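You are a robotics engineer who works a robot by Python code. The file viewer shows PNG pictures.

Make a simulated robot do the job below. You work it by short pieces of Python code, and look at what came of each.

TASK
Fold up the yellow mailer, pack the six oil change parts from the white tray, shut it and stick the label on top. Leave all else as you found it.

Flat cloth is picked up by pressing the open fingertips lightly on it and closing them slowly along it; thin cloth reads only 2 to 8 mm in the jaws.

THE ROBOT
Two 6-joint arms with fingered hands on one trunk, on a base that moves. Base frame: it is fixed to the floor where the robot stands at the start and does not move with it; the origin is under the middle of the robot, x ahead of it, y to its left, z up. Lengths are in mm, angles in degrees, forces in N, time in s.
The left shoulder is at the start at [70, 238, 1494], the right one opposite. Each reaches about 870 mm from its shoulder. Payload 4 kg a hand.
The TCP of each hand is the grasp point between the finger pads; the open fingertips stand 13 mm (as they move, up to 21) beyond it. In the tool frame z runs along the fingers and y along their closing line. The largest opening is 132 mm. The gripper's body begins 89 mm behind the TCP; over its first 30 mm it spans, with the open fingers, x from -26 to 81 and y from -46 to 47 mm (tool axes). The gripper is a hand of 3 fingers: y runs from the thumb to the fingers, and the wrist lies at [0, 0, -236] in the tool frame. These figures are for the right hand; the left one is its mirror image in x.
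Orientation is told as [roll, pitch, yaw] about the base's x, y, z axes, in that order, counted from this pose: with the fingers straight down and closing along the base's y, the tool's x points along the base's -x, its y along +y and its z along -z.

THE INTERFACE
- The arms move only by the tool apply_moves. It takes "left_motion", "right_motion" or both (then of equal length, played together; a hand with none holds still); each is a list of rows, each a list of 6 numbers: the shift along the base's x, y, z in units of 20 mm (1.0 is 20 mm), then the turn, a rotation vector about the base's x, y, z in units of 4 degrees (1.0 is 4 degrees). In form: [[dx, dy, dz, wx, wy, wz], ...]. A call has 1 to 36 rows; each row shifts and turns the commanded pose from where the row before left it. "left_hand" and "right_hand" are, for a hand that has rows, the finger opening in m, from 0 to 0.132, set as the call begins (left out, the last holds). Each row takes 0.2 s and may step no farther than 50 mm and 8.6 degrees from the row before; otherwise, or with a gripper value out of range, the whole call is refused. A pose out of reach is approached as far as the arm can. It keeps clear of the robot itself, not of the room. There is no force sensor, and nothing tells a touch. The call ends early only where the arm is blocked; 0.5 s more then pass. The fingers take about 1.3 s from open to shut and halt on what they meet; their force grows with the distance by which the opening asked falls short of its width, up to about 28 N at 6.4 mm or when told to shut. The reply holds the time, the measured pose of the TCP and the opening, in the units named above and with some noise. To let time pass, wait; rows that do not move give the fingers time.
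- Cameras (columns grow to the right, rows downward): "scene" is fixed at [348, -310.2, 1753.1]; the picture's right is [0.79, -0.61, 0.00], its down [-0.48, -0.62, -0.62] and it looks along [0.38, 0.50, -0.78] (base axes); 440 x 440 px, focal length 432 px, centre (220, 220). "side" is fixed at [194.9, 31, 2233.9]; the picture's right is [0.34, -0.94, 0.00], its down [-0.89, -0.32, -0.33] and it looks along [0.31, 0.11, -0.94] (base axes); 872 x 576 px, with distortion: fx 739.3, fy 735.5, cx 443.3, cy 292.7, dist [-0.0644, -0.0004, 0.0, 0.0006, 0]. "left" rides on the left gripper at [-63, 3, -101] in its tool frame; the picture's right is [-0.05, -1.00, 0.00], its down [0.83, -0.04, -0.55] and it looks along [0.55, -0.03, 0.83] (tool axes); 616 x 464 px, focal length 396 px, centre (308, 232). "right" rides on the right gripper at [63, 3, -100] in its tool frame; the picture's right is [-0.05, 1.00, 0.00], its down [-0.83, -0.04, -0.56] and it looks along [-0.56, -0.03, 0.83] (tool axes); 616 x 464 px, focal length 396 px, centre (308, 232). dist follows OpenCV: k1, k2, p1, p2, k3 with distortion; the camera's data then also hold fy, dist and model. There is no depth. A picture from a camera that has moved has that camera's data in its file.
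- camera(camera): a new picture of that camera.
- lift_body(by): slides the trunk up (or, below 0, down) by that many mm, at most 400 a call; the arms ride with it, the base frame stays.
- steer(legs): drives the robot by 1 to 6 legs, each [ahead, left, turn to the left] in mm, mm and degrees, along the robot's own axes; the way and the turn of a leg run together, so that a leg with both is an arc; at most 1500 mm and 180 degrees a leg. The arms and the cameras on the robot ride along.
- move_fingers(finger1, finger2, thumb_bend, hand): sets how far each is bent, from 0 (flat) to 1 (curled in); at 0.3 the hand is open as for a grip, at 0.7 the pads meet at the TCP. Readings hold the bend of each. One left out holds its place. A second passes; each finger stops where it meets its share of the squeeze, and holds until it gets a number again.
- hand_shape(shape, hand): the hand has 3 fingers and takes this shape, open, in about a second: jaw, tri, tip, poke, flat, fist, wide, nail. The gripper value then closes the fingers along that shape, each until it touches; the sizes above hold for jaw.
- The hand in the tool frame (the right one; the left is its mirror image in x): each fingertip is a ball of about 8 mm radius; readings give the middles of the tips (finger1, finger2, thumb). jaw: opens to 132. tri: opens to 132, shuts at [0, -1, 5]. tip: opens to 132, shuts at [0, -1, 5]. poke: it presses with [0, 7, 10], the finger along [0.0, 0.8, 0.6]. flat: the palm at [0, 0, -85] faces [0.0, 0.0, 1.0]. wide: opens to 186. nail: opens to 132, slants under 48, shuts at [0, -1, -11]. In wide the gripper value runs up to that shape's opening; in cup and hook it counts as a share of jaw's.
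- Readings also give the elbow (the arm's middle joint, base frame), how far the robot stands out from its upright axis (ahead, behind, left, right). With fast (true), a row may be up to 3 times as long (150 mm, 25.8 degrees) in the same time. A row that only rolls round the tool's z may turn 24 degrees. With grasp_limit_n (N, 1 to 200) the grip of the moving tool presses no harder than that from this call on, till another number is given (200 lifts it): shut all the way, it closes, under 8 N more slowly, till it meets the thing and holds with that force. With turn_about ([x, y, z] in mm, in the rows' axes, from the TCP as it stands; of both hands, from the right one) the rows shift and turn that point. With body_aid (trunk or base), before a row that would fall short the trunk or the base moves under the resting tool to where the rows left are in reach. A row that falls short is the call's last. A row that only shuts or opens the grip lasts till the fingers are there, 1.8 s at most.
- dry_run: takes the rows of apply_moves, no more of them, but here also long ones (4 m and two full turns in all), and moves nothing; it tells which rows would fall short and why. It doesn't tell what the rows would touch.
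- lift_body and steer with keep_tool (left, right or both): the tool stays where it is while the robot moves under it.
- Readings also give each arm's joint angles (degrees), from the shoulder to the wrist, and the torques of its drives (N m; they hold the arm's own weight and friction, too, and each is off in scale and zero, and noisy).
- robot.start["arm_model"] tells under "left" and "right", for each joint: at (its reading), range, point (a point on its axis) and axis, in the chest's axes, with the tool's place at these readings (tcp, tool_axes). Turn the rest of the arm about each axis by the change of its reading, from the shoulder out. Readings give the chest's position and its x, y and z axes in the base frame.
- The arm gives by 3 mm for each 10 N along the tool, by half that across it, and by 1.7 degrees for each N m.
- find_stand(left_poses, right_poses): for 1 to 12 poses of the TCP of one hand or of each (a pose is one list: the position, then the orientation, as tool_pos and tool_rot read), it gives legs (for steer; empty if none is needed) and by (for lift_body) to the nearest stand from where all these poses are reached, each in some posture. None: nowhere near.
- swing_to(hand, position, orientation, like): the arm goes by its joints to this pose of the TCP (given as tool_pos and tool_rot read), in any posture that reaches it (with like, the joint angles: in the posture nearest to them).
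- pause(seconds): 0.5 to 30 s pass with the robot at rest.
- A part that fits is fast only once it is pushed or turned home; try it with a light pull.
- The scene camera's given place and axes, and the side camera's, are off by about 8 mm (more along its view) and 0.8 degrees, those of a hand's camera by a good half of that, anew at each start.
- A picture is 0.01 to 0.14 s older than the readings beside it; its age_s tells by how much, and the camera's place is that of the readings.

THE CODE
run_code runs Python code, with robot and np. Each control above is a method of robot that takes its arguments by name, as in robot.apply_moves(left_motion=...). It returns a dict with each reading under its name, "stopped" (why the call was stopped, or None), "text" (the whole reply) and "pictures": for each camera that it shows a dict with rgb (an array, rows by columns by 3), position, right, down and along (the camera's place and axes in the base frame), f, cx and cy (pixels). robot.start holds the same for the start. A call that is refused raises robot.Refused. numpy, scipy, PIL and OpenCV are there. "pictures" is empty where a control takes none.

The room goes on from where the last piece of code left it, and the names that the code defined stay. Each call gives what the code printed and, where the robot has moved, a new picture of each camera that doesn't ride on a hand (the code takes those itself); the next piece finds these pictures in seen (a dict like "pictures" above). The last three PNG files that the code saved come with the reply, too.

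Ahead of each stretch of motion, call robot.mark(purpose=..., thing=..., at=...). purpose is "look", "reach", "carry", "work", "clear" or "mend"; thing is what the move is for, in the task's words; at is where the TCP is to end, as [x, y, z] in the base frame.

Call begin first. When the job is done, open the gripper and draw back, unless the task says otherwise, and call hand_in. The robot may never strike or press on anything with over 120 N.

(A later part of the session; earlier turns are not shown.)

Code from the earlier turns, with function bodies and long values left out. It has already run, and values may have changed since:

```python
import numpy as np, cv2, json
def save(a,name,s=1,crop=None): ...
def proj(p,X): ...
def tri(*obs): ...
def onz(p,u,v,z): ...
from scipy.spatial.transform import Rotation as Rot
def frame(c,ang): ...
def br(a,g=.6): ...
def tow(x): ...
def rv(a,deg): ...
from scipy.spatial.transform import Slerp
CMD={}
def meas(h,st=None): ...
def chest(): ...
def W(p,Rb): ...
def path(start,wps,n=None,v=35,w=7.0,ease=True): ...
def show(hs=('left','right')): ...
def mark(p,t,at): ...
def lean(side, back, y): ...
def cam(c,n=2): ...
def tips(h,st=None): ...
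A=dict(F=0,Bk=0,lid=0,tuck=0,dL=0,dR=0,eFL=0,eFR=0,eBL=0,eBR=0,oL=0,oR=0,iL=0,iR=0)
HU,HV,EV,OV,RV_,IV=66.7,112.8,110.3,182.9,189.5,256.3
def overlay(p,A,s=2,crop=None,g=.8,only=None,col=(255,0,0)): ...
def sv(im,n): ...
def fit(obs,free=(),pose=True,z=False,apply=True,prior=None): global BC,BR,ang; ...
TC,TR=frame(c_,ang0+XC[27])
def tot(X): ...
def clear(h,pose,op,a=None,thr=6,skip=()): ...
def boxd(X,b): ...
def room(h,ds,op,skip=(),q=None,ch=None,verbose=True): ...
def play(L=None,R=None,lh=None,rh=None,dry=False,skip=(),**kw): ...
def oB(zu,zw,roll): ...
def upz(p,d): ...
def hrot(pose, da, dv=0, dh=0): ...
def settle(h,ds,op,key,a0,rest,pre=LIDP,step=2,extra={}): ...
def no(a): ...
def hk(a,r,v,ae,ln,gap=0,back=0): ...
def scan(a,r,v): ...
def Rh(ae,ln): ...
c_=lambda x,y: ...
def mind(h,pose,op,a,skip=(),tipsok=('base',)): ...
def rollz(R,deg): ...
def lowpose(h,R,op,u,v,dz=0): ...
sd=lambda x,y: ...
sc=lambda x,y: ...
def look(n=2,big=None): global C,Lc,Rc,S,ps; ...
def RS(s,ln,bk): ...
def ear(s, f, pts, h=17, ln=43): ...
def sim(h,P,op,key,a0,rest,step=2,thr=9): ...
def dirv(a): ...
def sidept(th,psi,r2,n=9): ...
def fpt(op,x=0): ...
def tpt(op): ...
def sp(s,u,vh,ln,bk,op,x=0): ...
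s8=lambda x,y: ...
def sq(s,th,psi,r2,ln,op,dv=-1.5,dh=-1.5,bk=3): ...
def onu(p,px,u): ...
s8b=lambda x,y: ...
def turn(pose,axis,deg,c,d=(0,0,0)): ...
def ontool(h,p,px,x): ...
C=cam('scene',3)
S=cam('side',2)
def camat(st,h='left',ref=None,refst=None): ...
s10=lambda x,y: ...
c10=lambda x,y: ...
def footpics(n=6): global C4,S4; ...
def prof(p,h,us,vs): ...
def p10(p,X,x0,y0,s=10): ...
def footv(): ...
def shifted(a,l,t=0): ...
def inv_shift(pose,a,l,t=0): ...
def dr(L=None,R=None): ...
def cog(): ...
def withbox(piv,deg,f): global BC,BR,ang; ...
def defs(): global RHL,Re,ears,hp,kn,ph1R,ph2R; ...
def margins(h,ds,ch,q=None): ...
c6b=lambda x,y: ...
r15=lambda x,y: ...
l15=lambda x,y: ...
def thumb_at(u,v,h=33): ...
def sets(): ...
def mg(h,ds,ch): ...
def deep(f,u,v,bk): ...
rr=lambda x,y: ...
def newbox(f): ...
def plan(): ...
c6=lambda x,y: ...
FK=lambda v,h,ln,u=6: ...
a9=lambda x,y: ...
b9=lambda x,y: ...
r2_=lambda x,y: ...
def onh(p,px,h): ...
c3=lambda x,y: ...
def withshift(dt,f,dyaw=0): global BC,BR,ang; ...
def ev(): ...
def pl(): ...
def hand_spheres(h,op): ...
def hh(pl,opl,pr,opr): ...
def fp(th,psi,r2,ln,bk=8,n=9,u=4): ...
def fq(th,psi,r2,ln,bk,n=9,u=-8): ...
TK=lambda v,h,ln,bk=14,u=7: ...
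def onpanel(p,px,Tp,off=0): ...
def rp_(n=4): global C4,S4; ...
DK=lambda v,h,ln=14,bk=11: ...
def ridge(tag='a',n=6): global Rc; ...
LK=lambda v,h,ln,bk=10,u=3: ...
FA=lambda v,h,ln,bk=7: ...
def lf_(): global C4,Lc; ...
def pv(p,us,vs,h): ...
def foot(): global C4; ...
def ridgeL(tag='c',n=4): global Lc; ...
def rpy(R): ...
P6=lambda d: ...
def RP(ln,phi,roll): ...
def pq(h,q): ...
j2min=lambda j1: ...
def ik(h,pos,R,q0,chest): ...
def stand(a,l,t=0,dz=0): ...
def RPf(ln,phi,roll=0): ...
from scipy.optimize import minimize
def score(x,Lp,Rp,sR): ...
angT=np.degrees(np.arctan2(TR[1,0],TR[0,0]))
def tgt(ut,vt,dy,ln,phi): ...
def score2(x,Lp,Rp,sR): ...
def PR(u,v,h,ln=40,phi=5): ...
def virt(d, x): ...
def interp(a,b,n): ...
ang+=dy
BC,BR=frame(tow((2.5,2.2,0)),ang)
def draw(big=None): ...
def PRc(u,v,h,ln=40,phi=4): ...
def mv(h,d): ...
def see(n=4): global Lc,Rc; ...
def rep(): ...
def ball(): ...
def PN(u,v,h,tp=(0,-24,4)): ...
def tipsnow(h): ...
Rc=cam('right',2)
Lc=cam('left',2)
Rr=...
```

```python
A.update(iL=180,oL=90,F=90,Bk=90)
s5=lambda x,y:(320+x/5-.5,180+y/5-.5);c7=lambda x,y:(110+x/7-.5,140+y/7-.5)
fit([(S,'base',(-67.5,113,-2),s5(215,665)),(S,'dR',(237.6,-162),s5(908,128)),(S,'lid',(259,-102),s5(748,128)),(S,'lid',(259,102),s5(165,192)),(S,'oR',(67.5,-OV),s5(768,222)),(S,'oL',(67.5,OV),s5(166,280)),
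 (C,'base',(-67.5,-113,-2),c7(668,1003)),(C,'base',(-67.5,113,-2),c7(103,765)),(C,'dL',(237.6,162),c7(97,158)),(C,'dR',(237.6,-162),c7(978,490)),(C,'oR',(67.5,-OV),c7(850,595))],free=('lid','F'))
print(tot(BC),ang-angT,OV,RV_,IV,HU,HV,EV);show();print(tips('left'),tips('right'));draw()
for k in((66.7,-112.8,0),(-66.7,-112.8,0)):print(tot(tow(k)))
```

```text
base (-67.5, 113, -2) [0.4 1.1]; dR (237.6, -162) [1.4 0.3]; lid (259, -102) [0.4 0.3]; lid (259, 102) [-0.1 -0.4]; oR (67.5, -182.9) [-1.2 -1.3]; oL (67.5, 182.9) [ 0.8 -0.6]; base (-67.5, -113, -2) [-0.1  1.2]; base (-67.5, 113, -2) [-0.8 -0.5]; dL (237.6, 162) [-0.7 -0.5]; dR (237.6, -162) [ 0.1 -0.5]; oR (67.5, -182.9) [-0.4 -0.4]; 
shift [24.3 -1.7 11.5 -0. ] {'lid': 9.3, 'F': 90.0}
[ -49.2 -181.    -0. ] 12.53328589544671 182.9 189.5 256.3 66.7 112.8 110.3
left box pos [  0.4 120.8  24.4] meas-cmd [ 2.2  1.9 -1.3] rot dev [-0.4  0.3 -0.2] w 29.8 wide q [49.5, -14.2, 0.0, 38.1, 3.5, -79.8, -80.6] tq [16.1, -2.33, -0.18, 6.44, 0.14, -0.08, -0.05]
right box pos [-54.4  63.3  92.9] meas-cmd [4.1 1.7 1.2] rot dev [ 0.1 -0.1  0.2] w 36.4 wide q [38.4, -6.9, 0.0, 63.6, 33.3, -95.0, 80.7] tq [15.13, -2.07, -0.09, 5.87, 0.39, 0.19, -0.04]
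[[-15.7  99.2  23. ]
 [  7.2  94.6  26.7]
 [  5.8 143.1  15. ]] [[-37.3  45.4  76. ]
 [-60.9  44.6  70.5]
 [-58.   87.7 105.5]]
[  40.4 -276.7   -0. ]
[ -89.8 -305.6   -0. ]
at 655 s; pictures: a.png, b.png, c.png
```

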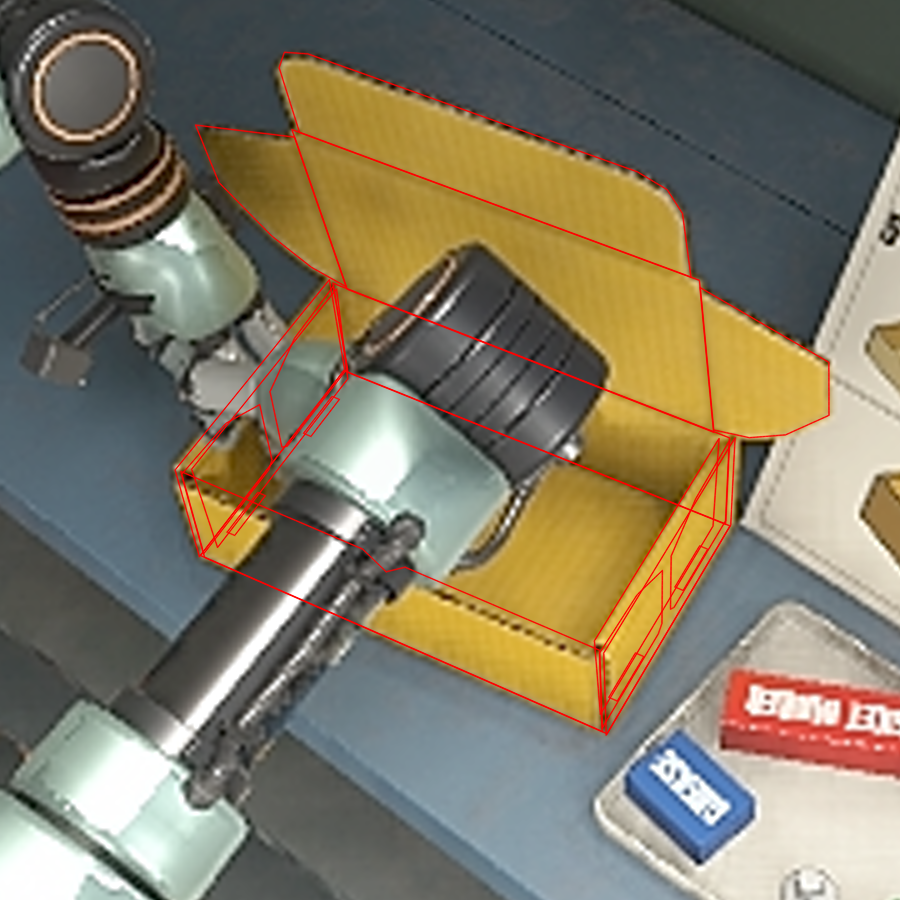

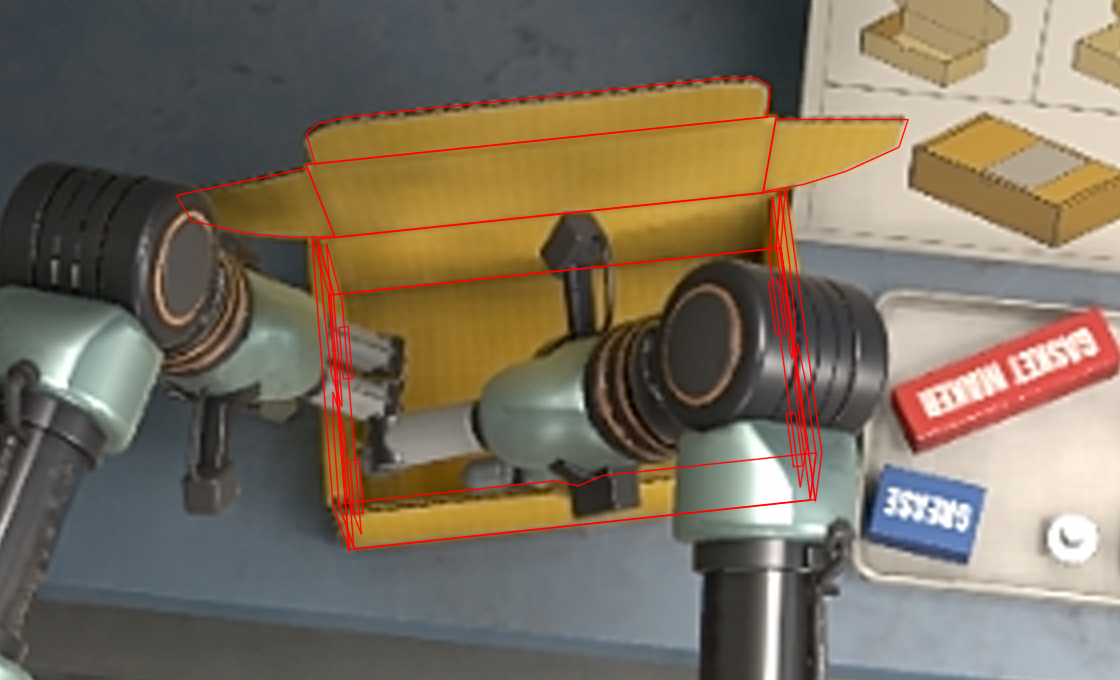

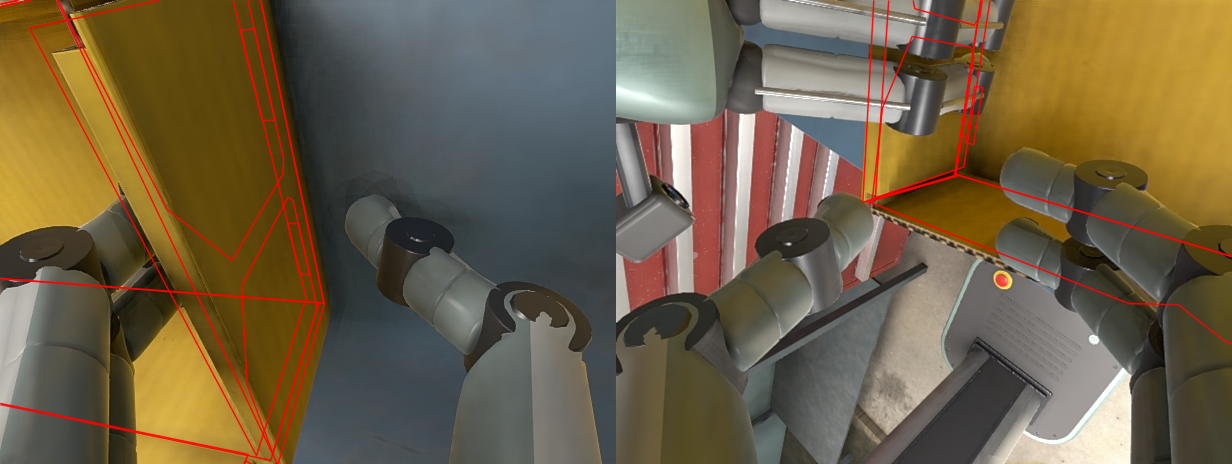

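```python
S8=cam('side',8);C8=cam('scene',8)
save(S8['rgb'],'a.png',7,(482,240,677,345));save(C8['rgb'],'b.png',8,(198,258,372,400))
s0=robot.start['pictures']['side']['rgb'].astype(float);d=np.abs(s0-S8['rgb']).mean(2);save(np.clip(d*4,0,255).astype(np.uint8),'c.png',3,(440,80,780,380))
```

```text
at 655 s; pictures: a.png, b.png, c.png
```

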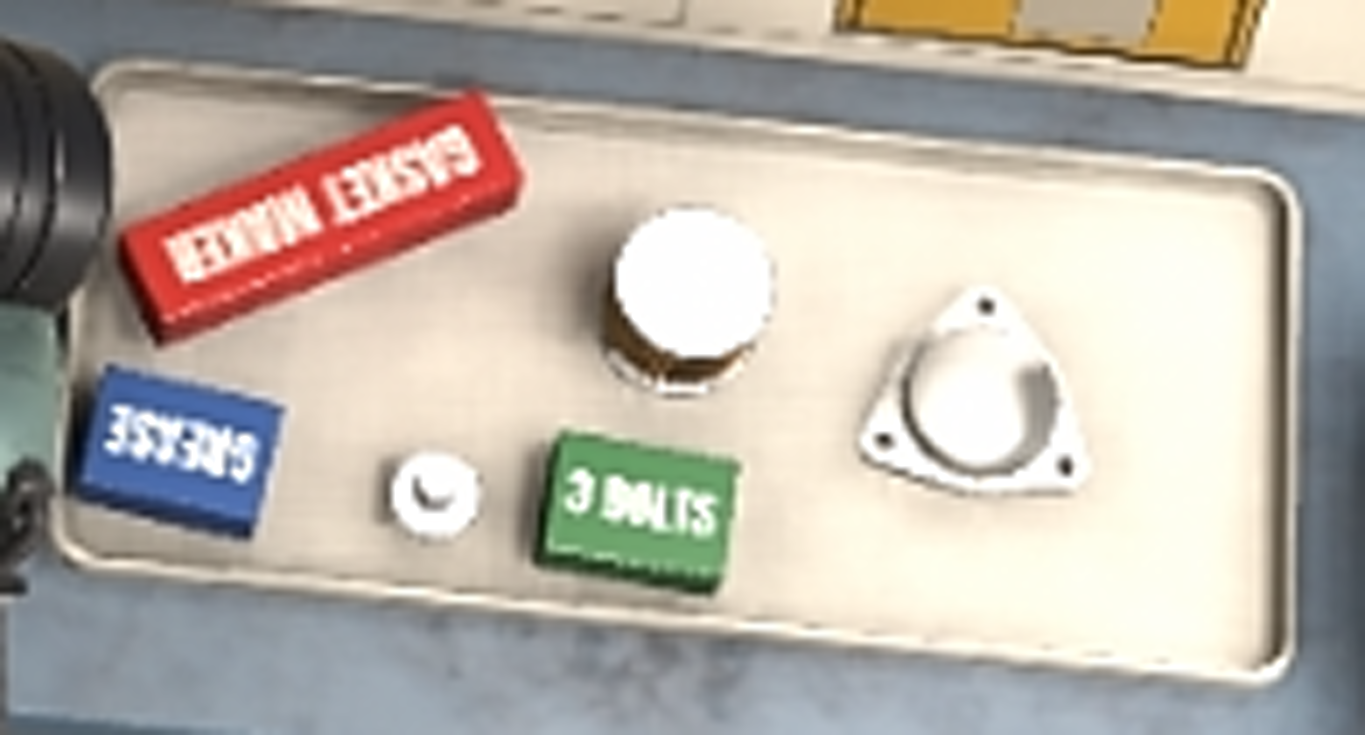

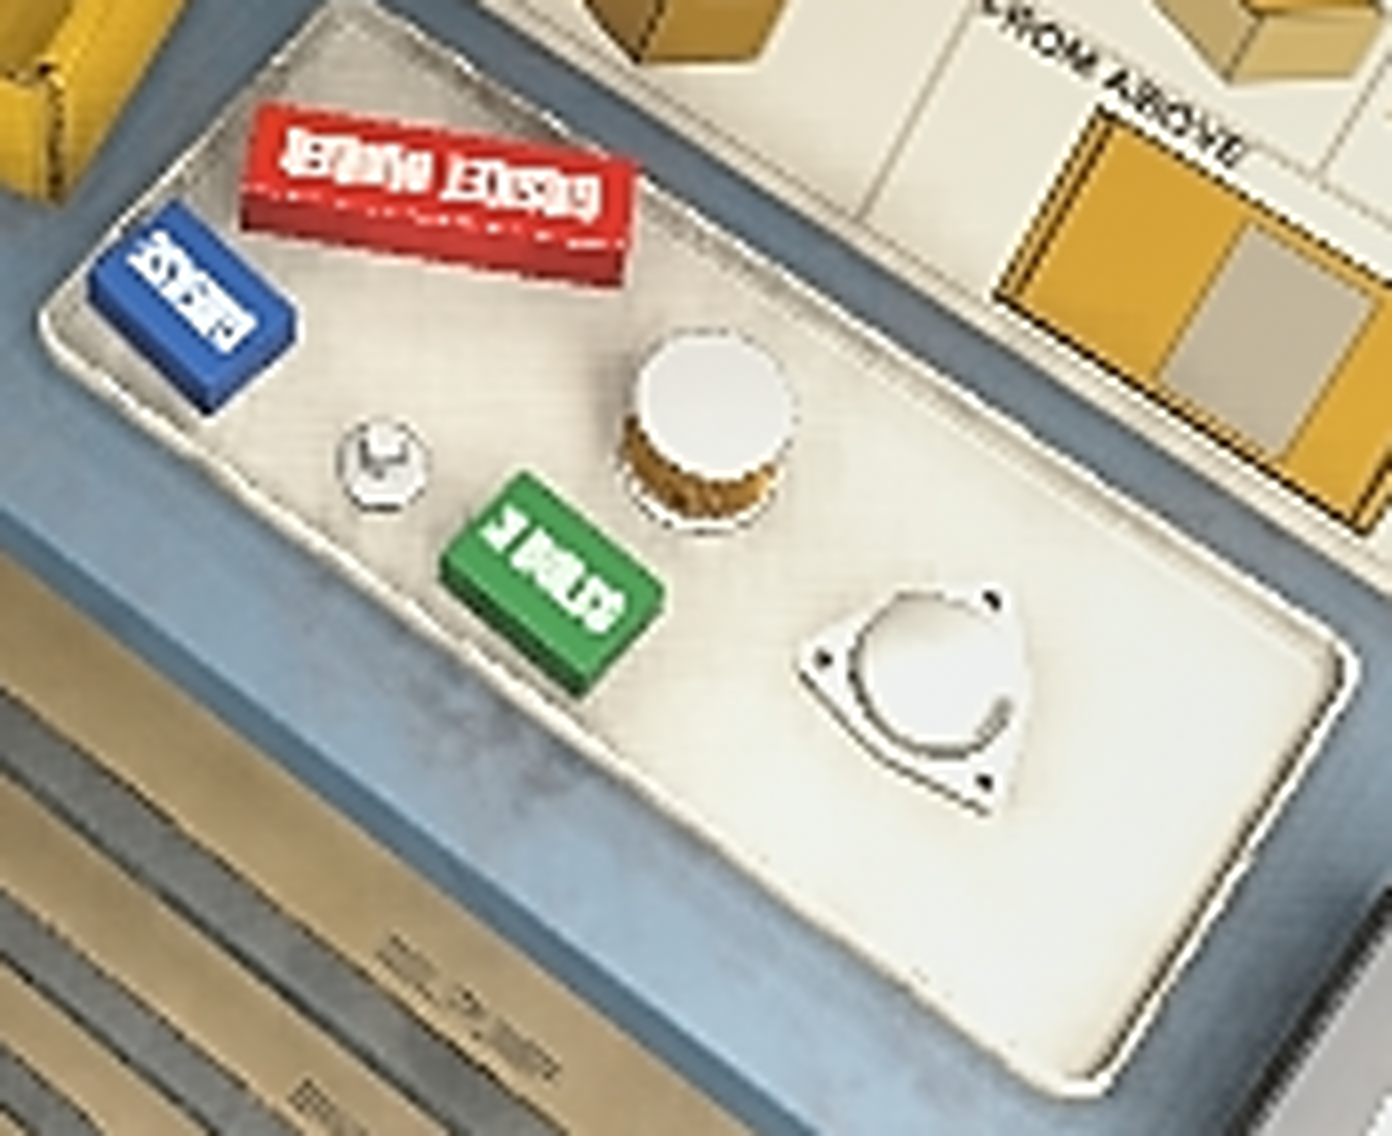

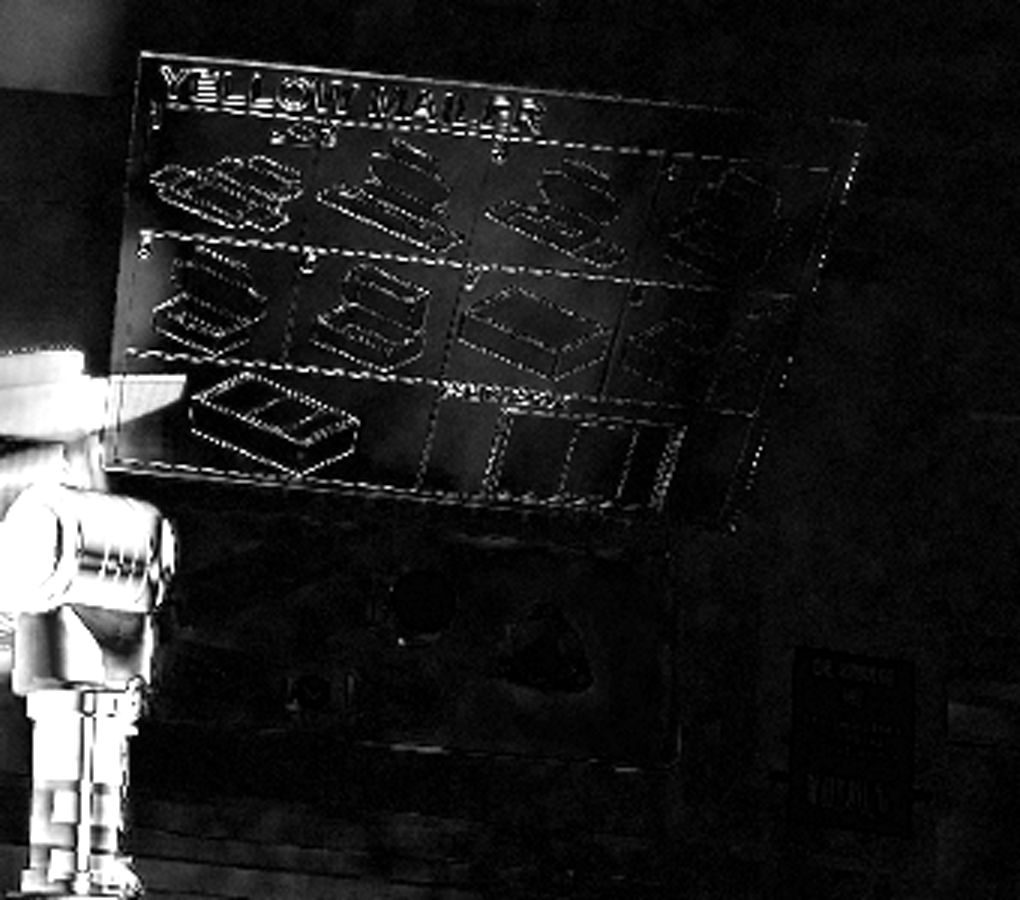

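```python
s7=lambda x,y:(482+x/7-.5,240+y/7-.5);c8=lambda x,y:(198+x/8-.5,258+y/8-.5)
def T2(a,b):
    X,e=tri((S8,*s7(*a)),(C8,*c8(*b)));return tot(X).round(1),round(e[0],1)
D={'gasket':[((122,238),(256,102)),((478,90),(640,162)),((521,172),(626,247)),((163,323),(243,187)),((160,345),(242,228)),((519,205),(622,288))],
'grease':[((110,365),(170,203)),((287,405),(296,308)),((258,518),(212,382)),((80,477),(88,272)),((76,497),(88,305)),((250,540),(210,416))],
'bolts':[((562,430),(522,470)),((741,458),(665,588)),((722,575),(585,662)),((543,545),(442,548)),((535,565),(440,578)),((714,597),(580,698))],
'filter':[((695,282),(716,403))],'plug':[((436,495),(384,466)),((435,478),(384,437))],'cover':[((986,305),(991,599)),((883,440),(823,659)),((1066,466),(985,782))]}
for k,v in D.items():
    print(k,[T2(*x) for x in v])
for k,h in(('gasket',26),('grease',20),('bolts',21)):
    for P,f,j in((S8,s7,0),(C8,c8,1)):
        Q=np.array([tot(onz(P,*f(*x[j]),TC[2]+h)) for x in D[k][:4]]);e=(Q[1]-Q[0]+Q[2]-Q[3])/2;g=(Q[0]-Q[3]+Q[1]-Q[2])/2
        print(k,Q.mean(0).round(1),np.linalg.norm(e).round(1),np.linalg.norm(g).round(1),np.degrees(np.arctan2(e[1],e[0])).round(1))
```

```text
gasket [(array([ -40. , -337.9,   26.7]), np.float64(0.4)), (array([  17.4, -433.1,   19.3]), np.float64(0.5)), (array([  -7.1, -446. ,   19.4]), np.float64(0.7)), (array([ -62.5, -351.1,   22.9]), np.float64(0.1)), (array([ -61.7, -351.6,    0.5]), np.float64(0.6)), (array([  -9.5, -448.3,    1.5]), np.float64(0.3))]
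grease [(array([ -76.7, -337.4,   19.9]), np.float64(1.4)), (array([ -83. , -386.4,   22.7]), np.float64(0.4)), (array([-114.6, -381.3,   19.3]), np.float64(0.0)), (array([-108. , -332.3,   17. ]), np.float64(0.7)), (array([-108. , -332.3,   -1.6]), np.float64(0.8)), (array([-114.6, -381. ,   -1.1]), np.float64(0.1))]
bolts [(array([ -80.3, -461.9,   16. ]), np.float64(0.7)), (array([ -83.3, -511. ,   15. ]), np.float64(1.1)), (array([-117.9, -506.8,   21.2]), np.float64(0.3)), (array([-113.6, -458.6,   17.6]), np.float64(0.0)), (array([-113.4, -459.2,   -0.8]), np.float64(0.2)), (array([-118.2, -508.2,    1. ]), np.float64(0.1))]
filter [(array([ -37.9, -494.2,   29.6]), np.float64(0.1))]
plug [(array([ -99.4, -429.9,    7.2]), np.float64(0.3)), (array([ -98.6, -428.1,   20.4]), np.float64(0.0))]
cover [(array([ -26.9, -578.9,    4.7]), np.float64(0.4)), (array([ -68.4, -552.4,    1.4]), np.float64(0.2)), (array([ -70.6, -603.1,    1.5]), np.float64(0.2))]
gasket [ -24.7 -391.6   26. ] 109.1 26.8 -60.1
gasket [ -25.2 -393.    26. ] 109.8 28.4 -61.2
grease [ -95.  -359.5   20. ] 49.3 33.5 -97.6
grease [ -96.3 -359.4   20. ] 48.4 32.4 -95.3
bolts [ -99.6 -484.2   21. ] 48.8 33.8 -93.7
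bolts [-100.8 -485.2   21. ] 48.2 31.3 -93.8
at 655 s; pictures: none, as the robot has not moved
```

```python
for a,b in(((62,545),(47,335)),((1278,672),(1092,1090)),((1290,185),(1350,665)),((110,70),(345,5))):print(T2(a,b))
for h in(8,12,16):
    print(h,[tot(onz(S8,*s7(*p),TC[2]+h)).round(1)[:2] for p in((200,576),(640,628),(1100,670),(58,450),(75,200),(700,118))],[tot(onz(C8,*c8(*p),TC[2]+h)).round(1)[:2] for p in((200,465),(560,725),(900,975),(100,238))])
def WT(p,R):return TC+TR@np.array(p,float),TR@R
def RY(yaw,side=0,back=0):
    # closing axis (thumb->fingers) at yaw (90 = +v); wrist displaced toward +v by side, toward the robot by back
    y=np.radians(yaw);return lean(side,back,(np.cos(y),np.sin(y),0))
ut,vt=-85,-165
PK={'plug':((-99,-429,14),RY(90,0,8)),'cover':((-55,-578,13),RY(90,0,8)),'gasket':((-24,-392,17),RY(29.5,0,0)),'bolts':((-99,-485,17),RY(86,0,8)),'grease':((-96,-359,18),RY(-6,-10,6)),'filter':((-38,-494,24),RY(0,0,6))}
PL={'plug':((-40,56,14),RY(90,-10,0)),'cover':((32,-20,13),RY(90,0,14)),'gasket':((5,29,17),RY(90,-5,8)),'bolts':((-27,-22,17),RY(90,0,8)),'grease':((8,70,18),RY(0,-18,8)),'filter':((6,-72,24),RY(0,0,8))}
poses=[WT(*x) for x in PK.values()]+[WT(np.array(p)+[ut,vt,0],R) for p,R in PL.values()]
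poses+=[upz(p,95) for p in poses]
def sc(x):
    ch=stand(*x);o=[]
    for p in poses:
        q,e,m=ik('right',*p,[30,0,0,70,0,-90,-50],ch);o.append(min(m if e<1 else -e/6,(q[3]-22)/2))
    return np.array(o)
for dz in(0,70,140):
  for a,l,t in((60,60,0),(110,60,0),(110,110,0),(160,110,0),(110,30,8),(160,50,8)):
    o=sc((a,l,t,dz));print(dz,a,l,t,o.min().round(1),o.argmin(),np.sort(o)[1:3].round(1))
```

```text
(array([-122.6, -329.6,   -1.1]), np.float64(1.1))
(array([-122.8, -662.9,    1.4]), np.float64(0.9))
(array([  17.5, -662.8,    4.8]), np.float64(1.1))
(array([  16.1, -330.5,    6.6]), np.float64(1.2))
8 [array([-129.2, -367.6]), array([-131.4, -487.4]), array([-130.2, -612.4]), array([ -97.2, -326.1]), array([ -23.4, -324.5]), array([  19.8, -496.7])] [array([-131.5, -390.8]), array([-130.3, -509.4]), array([-130.1, -612.1]), array([ -94.1, -324.6])]
12 [array([-130.4, -367.4]), array([-132.6, -486.8]), array([-131.4, -611.4]), array([ -98.6, -326. ]), array([ -25. , -324.4]), array([  18.1, -496.1])] [array([-133.1, -392. ]), array([-131.9, -510.1]), array([-131.7, -612.3]), array([ -95.9, -326. ])]
16 [array([-131.7, -367.1]), array([-133.8, -486.2]), array([-132.7, -610.4]), array([ -99.9, -325.9]), array([ -26.5, -324.3]), array([  16.5, -495.5])] [array([-134.7, -393.2]), array([-133.5, -510.7]), array([-133.3, -612.4]), array([ -97.7, -327.5])]
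0 60 60 0 -7.5 18 [-6. -5.]
0 110 60 0 -13.1 18 [-11.6 -11.1]
0 110 110 0 -9.1 18 [-3.4 -2.9]
0 160 110 0 -13.2 18 [-9.1 -6.7]
0 110 30 8 -13.0 18 [-6.5 -6.3]
0 160 50 8 -13.2 18 [-10.5 -10. ]
70 60 60 0 -6.6 18 [-5.6 -5.6]
70 110 60 0 -12.1 18 [-10.2  -8.1]
70 110 110 0 -5.6 1 [-4.1 -2.5]
70 160 110 0 -7.5 18 [-5.4 -3.7]
70 110 30 8 -7.1 18 [-5.  -3.8]
70 160 50 8 -8.6 18 [-6.1 -4.3]
140 60 60 0 -6.9 1 [-5.8 -5.6]
140 110 60 0 -9.1 18 [-7.6 -5.6]
140 110 110 0 -5.6 1 [-5.6 -5.6]
140 160 110 0 -5.6 1 [-4.6 -3. ]
140 110 30 8 -4.6 18 [-3.  -1.5]
140 160 50 8 -5.4 18 [-3.4 -1.6]
at 655 s; pictures: none, as the robot has not moved
```

```python
ut,vt=-82,-178
# part: pick place (table), yaw from placing to pick, placing place (box), placing orientation, width
PT={'plug':((-99,-429,15),-20,(-36,56,15),RY(90,-16,0),14),
'cover':((-55,-578,13),-25,(32,-20,13),RY(90,0,16),42),
'gasket':((-24,-392,18),-60.5,(5,29,18),RY(90,-10,8),27.5),
'bolts':((-99,-485,17),-94,(-27,-22,17),RY(90,-4,4),33),
'grease':((-96,-359,18),-6.5,(8,70,18),RY(0,-26,6),33),
'filter':((-38,-494,24),0,(6,-72,24),RY(0,0,8),43)}
def mkposes():
    o=[]
    for k,(p,y,b,R,w) in PT.items():
        a=WT(p,rv((0,0,1),y)@R);c=WT(np.array(b)+[ut,vt,0],R);o+=[a,c,(c[0]+TR@[-5,-18,80],c[1])]
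    return o
poses=mkposes()
for dz in(0,70,140):
    o=minimize(lambda x:-sc((x[0]*100,x[1]*100,x[2]*10,dz)).min(),[1,.8,.3],method='Nelder-Mead',options=dict(maxfev=36,initial_simplex=[[1,.8,.3],[1.4,.8,.3],[1,1.2,.3],[1,.8,.9]]))
    x=(o.x[0]*100,o.x[1]*100,o.x[2]*10,dz);print(np.round(x),sc(x).round(0).reshape(-1,3).tolist())
```

```text
[101. 153.  17.   0.] [[25.0, 20.0, 17.0], [16.0, 28.0, 23.0], [29.0, 23.0, 18.0], [27.0, 21.0, 21.0], [28.0, 31.0, 29.0], [19.0, 26.0, 28.0]]
[120.  80.  23.  70.] [[28.0, 28.0, 22.0], [22.0, 34.0, 27.0], [32.0, 31.0, 24.0], [29.0, 27.0, 24.0], [31.0, 35.0, 36.0], [25.0, 32.0, 31.0]]
[182.  52.  26. 140.] [[24.0, 24.0, 29.0], [24.0, 26.0, 29.0], [33.0, 25.0, 29.0], [25.0, 30.0, 26.0], [27.0, 28.0, 34.0], [27.0, 38.0, 28.0]]
at 655 s; pictures: none, as the robot has not moved
```

```python
for x in((100,0,8,0),(100,0,12,0),(130,0,12,0),(100,40,8,0),(100,40,12,0),(120,30,14,0)):
    o=sc(x);print(x,o.min().round(1),divmod(o.argmin(),3),np.sort(o)[1:3].round(1))
dbox=np.array([ut,vt])-tot(BC)[:2];dy=angT-ang
def chk():
    for k,(p,y,b,R,w) in PT.items():
        a=WT(p,rv((0,0,1),y)@R)
        print(k,'place',[c for c in clear('right',W(b,R),w+9,thr=7) if not c.startswith(('table','e'))],'pick',[c for c in clear('right',a,w+14,thr=25) if not c.startswith('table')])
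withshift(dbox,chk,dy)
```

```text
(100, 0, 8, 0) -3.6 (np.int64(0), np.int64(1)) [-3.3 -2.8]
(100, 0, 12, 0) -3.3 (np.int64(3), np.int64(2)) [-1.9 -1.5]
(130, 0, 12, 0) -4.0 (np.int64(3), np.int64(2)) [-2.9 -2.5]
(100, 40, 8, 0) -3.0 (np.int64(3), np.int64(2)) [-2.3 -0.9]
(100, 40, 12, 0) -2.7 (np.int64(3), np.int64(2)) [-1.9 -0.6]
(120, 30, 14, 0) -2.9 (np.int64(3), np.int64(2)) [-2.1 -0.9]
plug place ['base:Ttip -4', 'F:A1 7'] pick []
cover place ['base:Atip -3', 'F:cam 6'] pick []
gasket place ['base:Ttip -0'] pick ['dR:palm 9']
bolts place ['base:Ttip 1'] pick []
grease place ['base:Ttip 2', 'Bk:B1 6', 'lid:A1 6', 'tuck:wrist 2'] pick []
filter place ['base:Ttip 5', 'F:T1 7', 'lid:A1 6'] pick []
at 655 s; pictures: none, as the robot has not moved
```

```python
for x in((60,0,10,0),(80,0,10,0),(100,0,10,70),(110,0,10,140)):
    ch=stand(*x);Q=np.array([ik('right',*p,[30,0,0,70,0,-90,-50],ch)[0] for p in poses]);print(x,sc(x).round(0).reshape(-1,3).tolist(),Q.min(0).round(),Q.max(0).round())
```

```text
(60, 0, 10, 0) [[26.0, 2.0, 0.0], [25.0, 4.0, 6.0], [25.0, 3.0, 5.0], [19.0, 5.0, -1.0], [30.0, 7.0, 9.0], [23.0, 11.0, 1.0]] [  12.   -8.    0.   69.  -10. -115.  -81.] [ 27.  43.   0.  99.  56. -77.  21.]
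(80, 0, 10, 0) [[27.0, 0.0, -1.0], [28.0, 2.0, 4.0], [24.0, 1.0, 3.0], [19.0, 4.0, -2.0], [31.0, 5.0, 8.0], [25.0, 10.0, -0.0]] [   7.  -10.    0.   75.  -11. -115.  -81.] [ 24.  45.   0. 104.  58. -77.  21.]
(100, 0, 10, 70) [[29.0, 1.0, 1.0], [25.0, 2.0, 3.0], [27.0, 1.0, 2.0], [28.0, 4.0, 6.0], [30.0, 5.0, 7.0], [24.0, 10.0, 9.0]] [   4.   -9.    0.   70.  -11. -108.  -81.] [ 17.  41.   0. 101.  55. -68.  17.]
(110, 0, 10, 140) [[23.0, 2.0, 2.0], [18.0, 3.0, 4.0], [21.0, 2.0, 3.0], [25.0, 5.0, 6.0], [24.0, 5.0, 7.0], [17.0, 10.0, 12.0]] [  5.  -8.   0.  57. -11. -97. -79.] [ 17.  35.   0.  93.  53. -58.  13.]
at 655 s; pictures: none, as the robot has not moved
```

```python
for x in((0,0,0,0),(0,40,0,0),(0,0,6,0),(0,0,10,0),(20,0,12,0)):
    ch=stand(*x);Q=np.array([ik('right',*p,[30,0,0,70,0,-90,-50],ch)[0] for p in poses]);print(x,sc(x).round(0).reshape(-1,3).tolist(),Q.min(0).round(),Q.max(0).round())
print(tot(chest()[0]),[tot(p[0]+p[1]@[0,0,-236]).round() for p in poses])
```

```text
(0, 0, 0, 0) [[14.0, 0.0, -0.0], [6.0, 2.0, 1.0], [6.0, 2.0, 1.0], [14.0, 1.0, 2.0], [16.0, 5.0, 5.0], [-6.0, 6.0, 8.0]] [  38.  -16.    0.   11.  -14. -105.  -83.] [ 65.  21.   0.  69.  36. -67.  12.]
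(0, 40, 0, 0) [[11.0, 4.0, 4.0], [-6.0, 5.0, 6.0], [4.0, 5.0, 5.0], [12.0, 5.0, 7.0], [14.0, 8.0, 9.0], [-6.0, 10.0, 12.0]] [  39.  -12.    0.   11.  -10. -107.  -88.] [ 64.  23.   0.  71.  39. -58.  10.]
(0, 0, 6, 0) [[18.0, 4.0, 5.0], [12.0, 6.0, 7.0], [13.0, 6.0, 7.0], [19.0, 6.0, 6.0], [20.0, 9.0, 10.0], [7.0, 11.0, 10.0]] [  31.  -10.    0.   36.  -10. -109.  -81.] [ 50.  29.   0.  77.  44. -73.  15.]
(0, 0, 10, 0) [[21.0, 8.0, 6.0], [15.0, 9.0, 11.0], [17.0, 9.0, 11.0], [22.0, 10.0, 4.0], [23.0, 12.0, 14.0], [11.0, 15.0, 8.0]] [  25.   -5.    0.   44.   -7. -111.  -79.] [ 43.  35.   0.  82.  50. -74.  18.]
(20, 0, 12, 0) [[25.0, 8.0, 3.0], [20.0, 9.0, 12.0], [22.0, 9.0, 9.0], [21.0, 11.0, 1.0], [27.0, 12.0, 15.0], [17.0, 16.0, 4.0]] [  18.   -4.    0.   57.   -6. -114.  -78.] [ 33.  41.   0.  90.  56. -76.  20.]
[-730.1 -107.4  471.6] [array([-121., -490.,  242.]), array([-118., -187.,  242.]), array([-123., -205.,  322.]), array([-114., -551.,  240.]), array([-115., -198.,  240.]), array([-120., -216.,  320.]), array([ -75., -384.,  248.]), array([-109., -190.,  248.]), array([-114., -208.,  328.]), array([-114., -467.,  252.]), array([-125., -216.,  252.]), array([-130., -234.,  332.]), array([-130., -459.,  229.]), array([ -96., -211.,  229.]), array([-101., -229.,  309.]), array([ -71., -494.,  258.]), array([-109., -250.,  258.]), array([-114., -268.,  338.])]
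at 655 s; pictures: none, as the robot has not moved
```

```python
Rhov=WT((-108,-440,112),rv((0,0,1),-20)@RY(90,-6,8))
w1=mv('right',(-6,-6,30));w2=WT((-125,-230,135),rv((0,0,1),-90)@RY(90,0,0)@np.eye(3))
Rm=Slerp([0,1],Rot.from_matrix([w1[1],TR@RY(0,-25,6)]))(1).as_matrix()
w2=(WT((-120,-240,135),np.eye(3))[0],Rm)
Rr=path(CMD['right'],[(*w1,15),(*w2,30),(*Rhov,30)],w=8)
print(len(Rr))
for f in(0,1):print([ (i,c) for i,d in enumerate(Rr) for c in [withshift(dbox*f,lambda:clear('right',d,36,thr=12),dy*f)] if c])
print([hh(meas('left'),30,d,36)[0] for d in Rr[:8]])
Lt=(CMD['left'][0]+TR@[-9,2,0],CMD['left'][1]);Lt=(Lt[0],rv((0,0,1),-1)@Lt[1])
Ll=[CMD['left']]*7+path(CMD['left'],[Lt],n=4)
play(L=Ll,R=Rr,dry=True,skip=('tray',))
```

```text
22
[(0, ['F:Btip -1'])]
[(0, ['lid:cam 6', 'tuck:cam 6']), (1, ['lid:cam 10', 'tuck:cam 6']), (2, ['tuck:cam 6']), (3, ['tuck:cam 7']), (4, ['tuck:cam 10'])]
[26, 32, 40, 51, 62, 73, 85, 96]
left room {}
right room {}
left rows 22 ik err 0.0 margin 2 maxstep 2 end q [ 46. -15.   0.  44.   2. -83. -81.] []
right rows 22 ik err 0.0 margin 5 maxstep 9 end q [  38.   15.    0.   76.   17. -104.  -73.] []
every row is in reach
at 655 s; pictures: scene, side
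```

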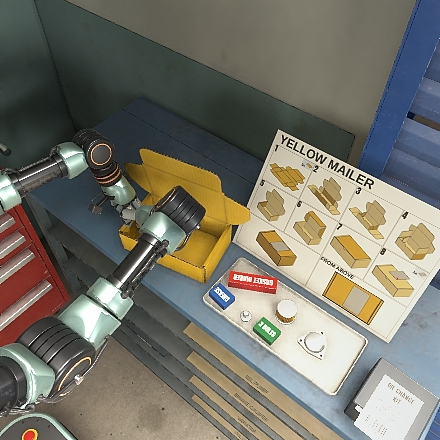

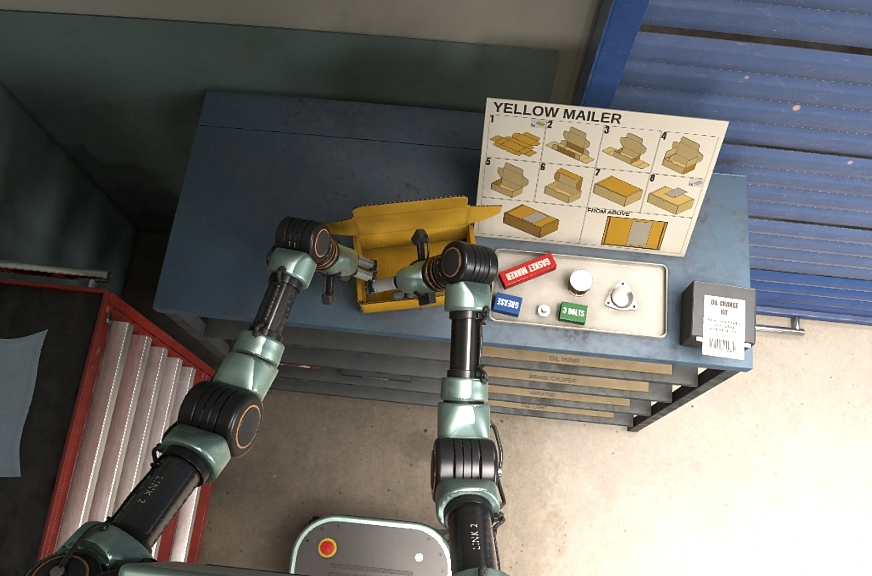

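```python
Rr=path(CMD['right'],[(*mv('right',(0,-2,12)),12),(*mv('right',(-20,-10,32)),22),(*w2,30),(*Rhov,30)],w=8)
Ll=[CMD['left']]*8+path(CMD['left'],[Lt],n=4)
mark('carry','mailer',Lt[0])
play(L=Ll,R=Rr,lh=0,rh=28,skip=('tray',))
BC,BR=frame(BC+TR@np.r_[dbox,0],ang+dy);ang+=dy
show();print(tips('left'));look(3)
```

```text
left box pos [ -4.3 116.6  25.3] meas-cmd [-0.5  1.9 -0.4] rot dev [-0.1  0.2 -0.2] w 10.0 wide q [45.8, -14.6, 0.0, 44.7, 2.7, -83.1, -81.7] tq [16.07, -3.17, -0.15, 6.35, 0.25, 0.04, -0.03]
right box pos [ -25.4 -259.9  111.8] meas-cmd [ 0.6  2.1 -0.2] rot dev [-0.  -0.2 -0.1] w 27.7 wide q [37.1, 15.2, 0.0, 77.0, 16.7, -104.7, -72.1] tq [14.58, 4.28, -0.04, 5.25, -0.07, 0.35, -0.01]
[[-16.1  98.8  24.6]
 [  7.3 105.9  24.3]
 [ -4.3 125.7  20. ]]
at 661 s; pictures: scene, side, a.png, b.png, c.png
```

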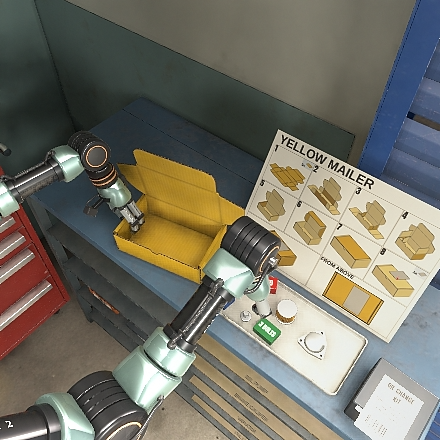

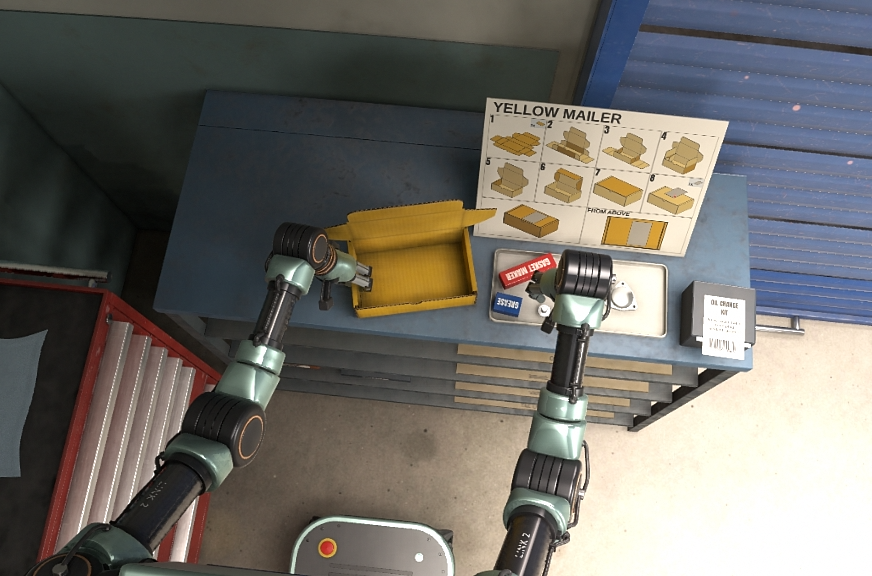

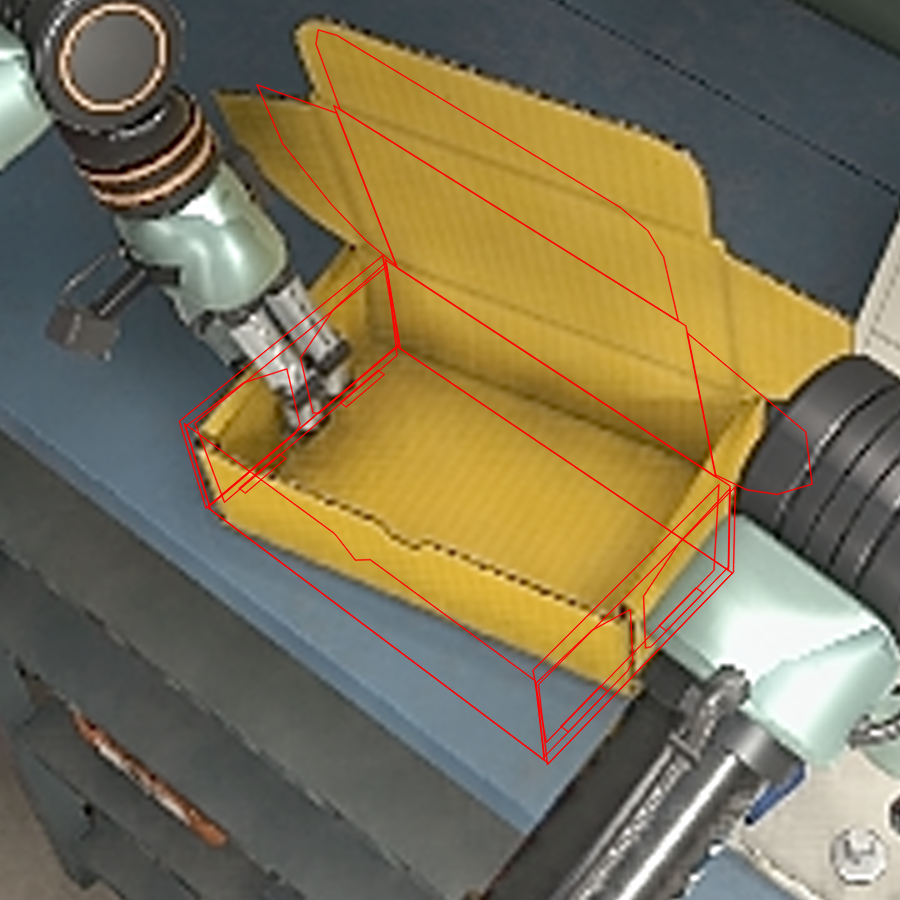

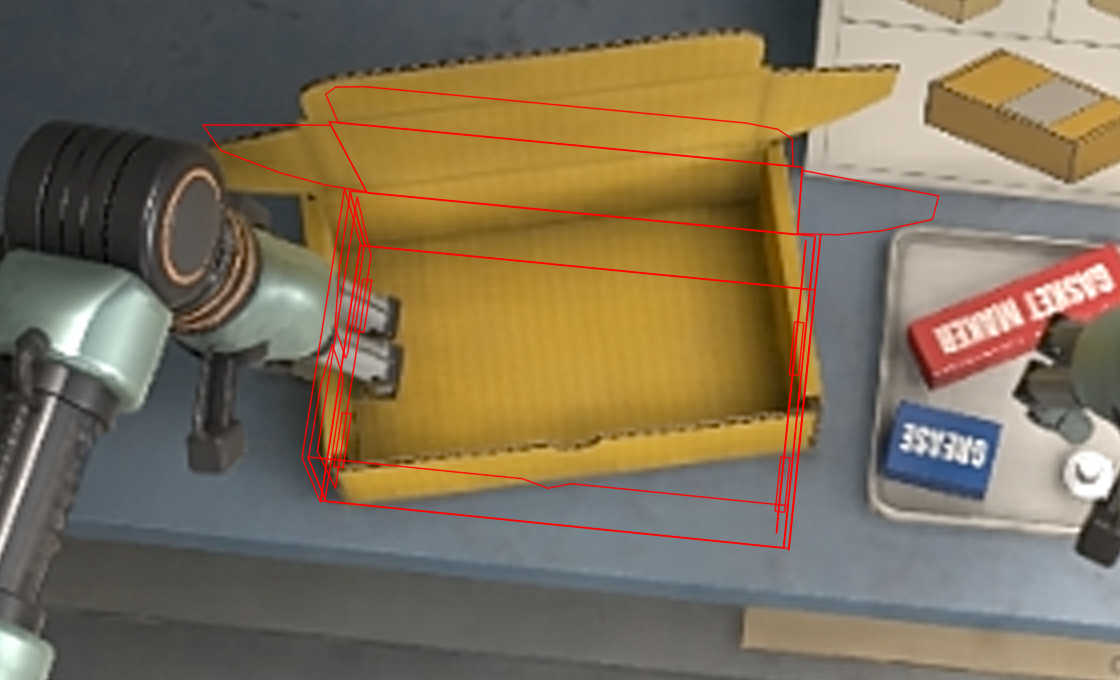

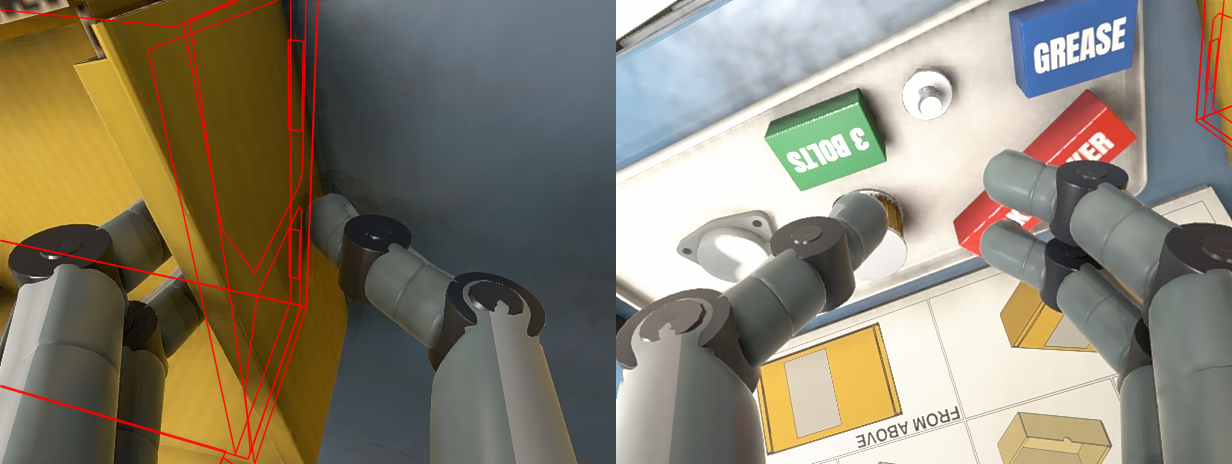

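```python
def crops():
    global o5,o4
    x,y=proj(C,tow((0,0,70)))[0].astype(int);o5=(x-90,y-90);x,y=proj(S,tow((0,0,70)))[0].astype(int);o4=(x-140,y-85)
crops()
a5=lambda x,y:(o5[0]+x/5-.5,o5[1]+y/5-.5);b4=lambda x,y:(o4[0]+x/4-.5,o4[1]+y/4-.5)
fit([(S,'base',(-67.5,113,-2),b4(343,503)),(S,'base',(-67.5,-113,-2),b4(820,444)),(S,'dR',(237.6,-162),b4(897,66)),(S,'lid',(259,-102),b4(770,67)),(S,'lid',(259,102),b4(305,125)),(S,'oR',(67.5,-OV),b4(787,141)),(S,'oL',(67.5,OV),b4(303,197)),
 (C,'base',(-67.5,-113,-2),a5(640,697)),(C,'base',(-67.5,113,-2),a5(220,522)),(C,'dL',(237.6,162),a5(216,96)),(C,'oR',(67.5,-OV),a5(765,402))],free=('lid',))
print(tot(BC),ang-angT,tips('left'),[tot(tow(k)).round() for k in((66.7,-112.8,0),(-66.7,112.8,0))])
Rc=cam('right',4);Rc1=Rc
save(br(Rc['rgb'],1.6),'a.png',8,(45,195,185,300));save(br(Rc['rgb'],1.4),'b.png',5,(130,0,400,200));sv(overlay(Lc,A,1),'c.png')
```

```text
base (-67.5, 113, -2) [1.9 1. ]; base (-67.5, -113, -2) [-0.9  1.2]; dR (237.6, -162) [ 1.4 -0.1]; lid (259, -102) [0.1 0.3]; lid (259, 102) [-0.8  0. ]; oR (67.5, -182.9) [-1.5 -1.5]; oL (67.5, 182.9) [ 1.1 -1.1]; base (-67.5, -113, -2) [-0.5  0.2]; base (-67.5, 113, -2) [1.3 0.8]; dL (237.6, 162) [-0.1 -0.9]; oR (67.5, -182.9) [-0.7 -1.1]; 
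shift [24.4  4.5 13.6 -0. ] {'lid': 9.5}
[ -57.6 -173.5   -0. ] 13.606136052468859 [[-17.3 101.2  24.6]
 [  7.2 102.7  24.3]
 [  0.5 124.6  20. ]] [array([  34., -267.,   -0.]), array([-149.,  -80.,   -0.])]
at 661 s; pictures: a.png, b.png, c.png
```

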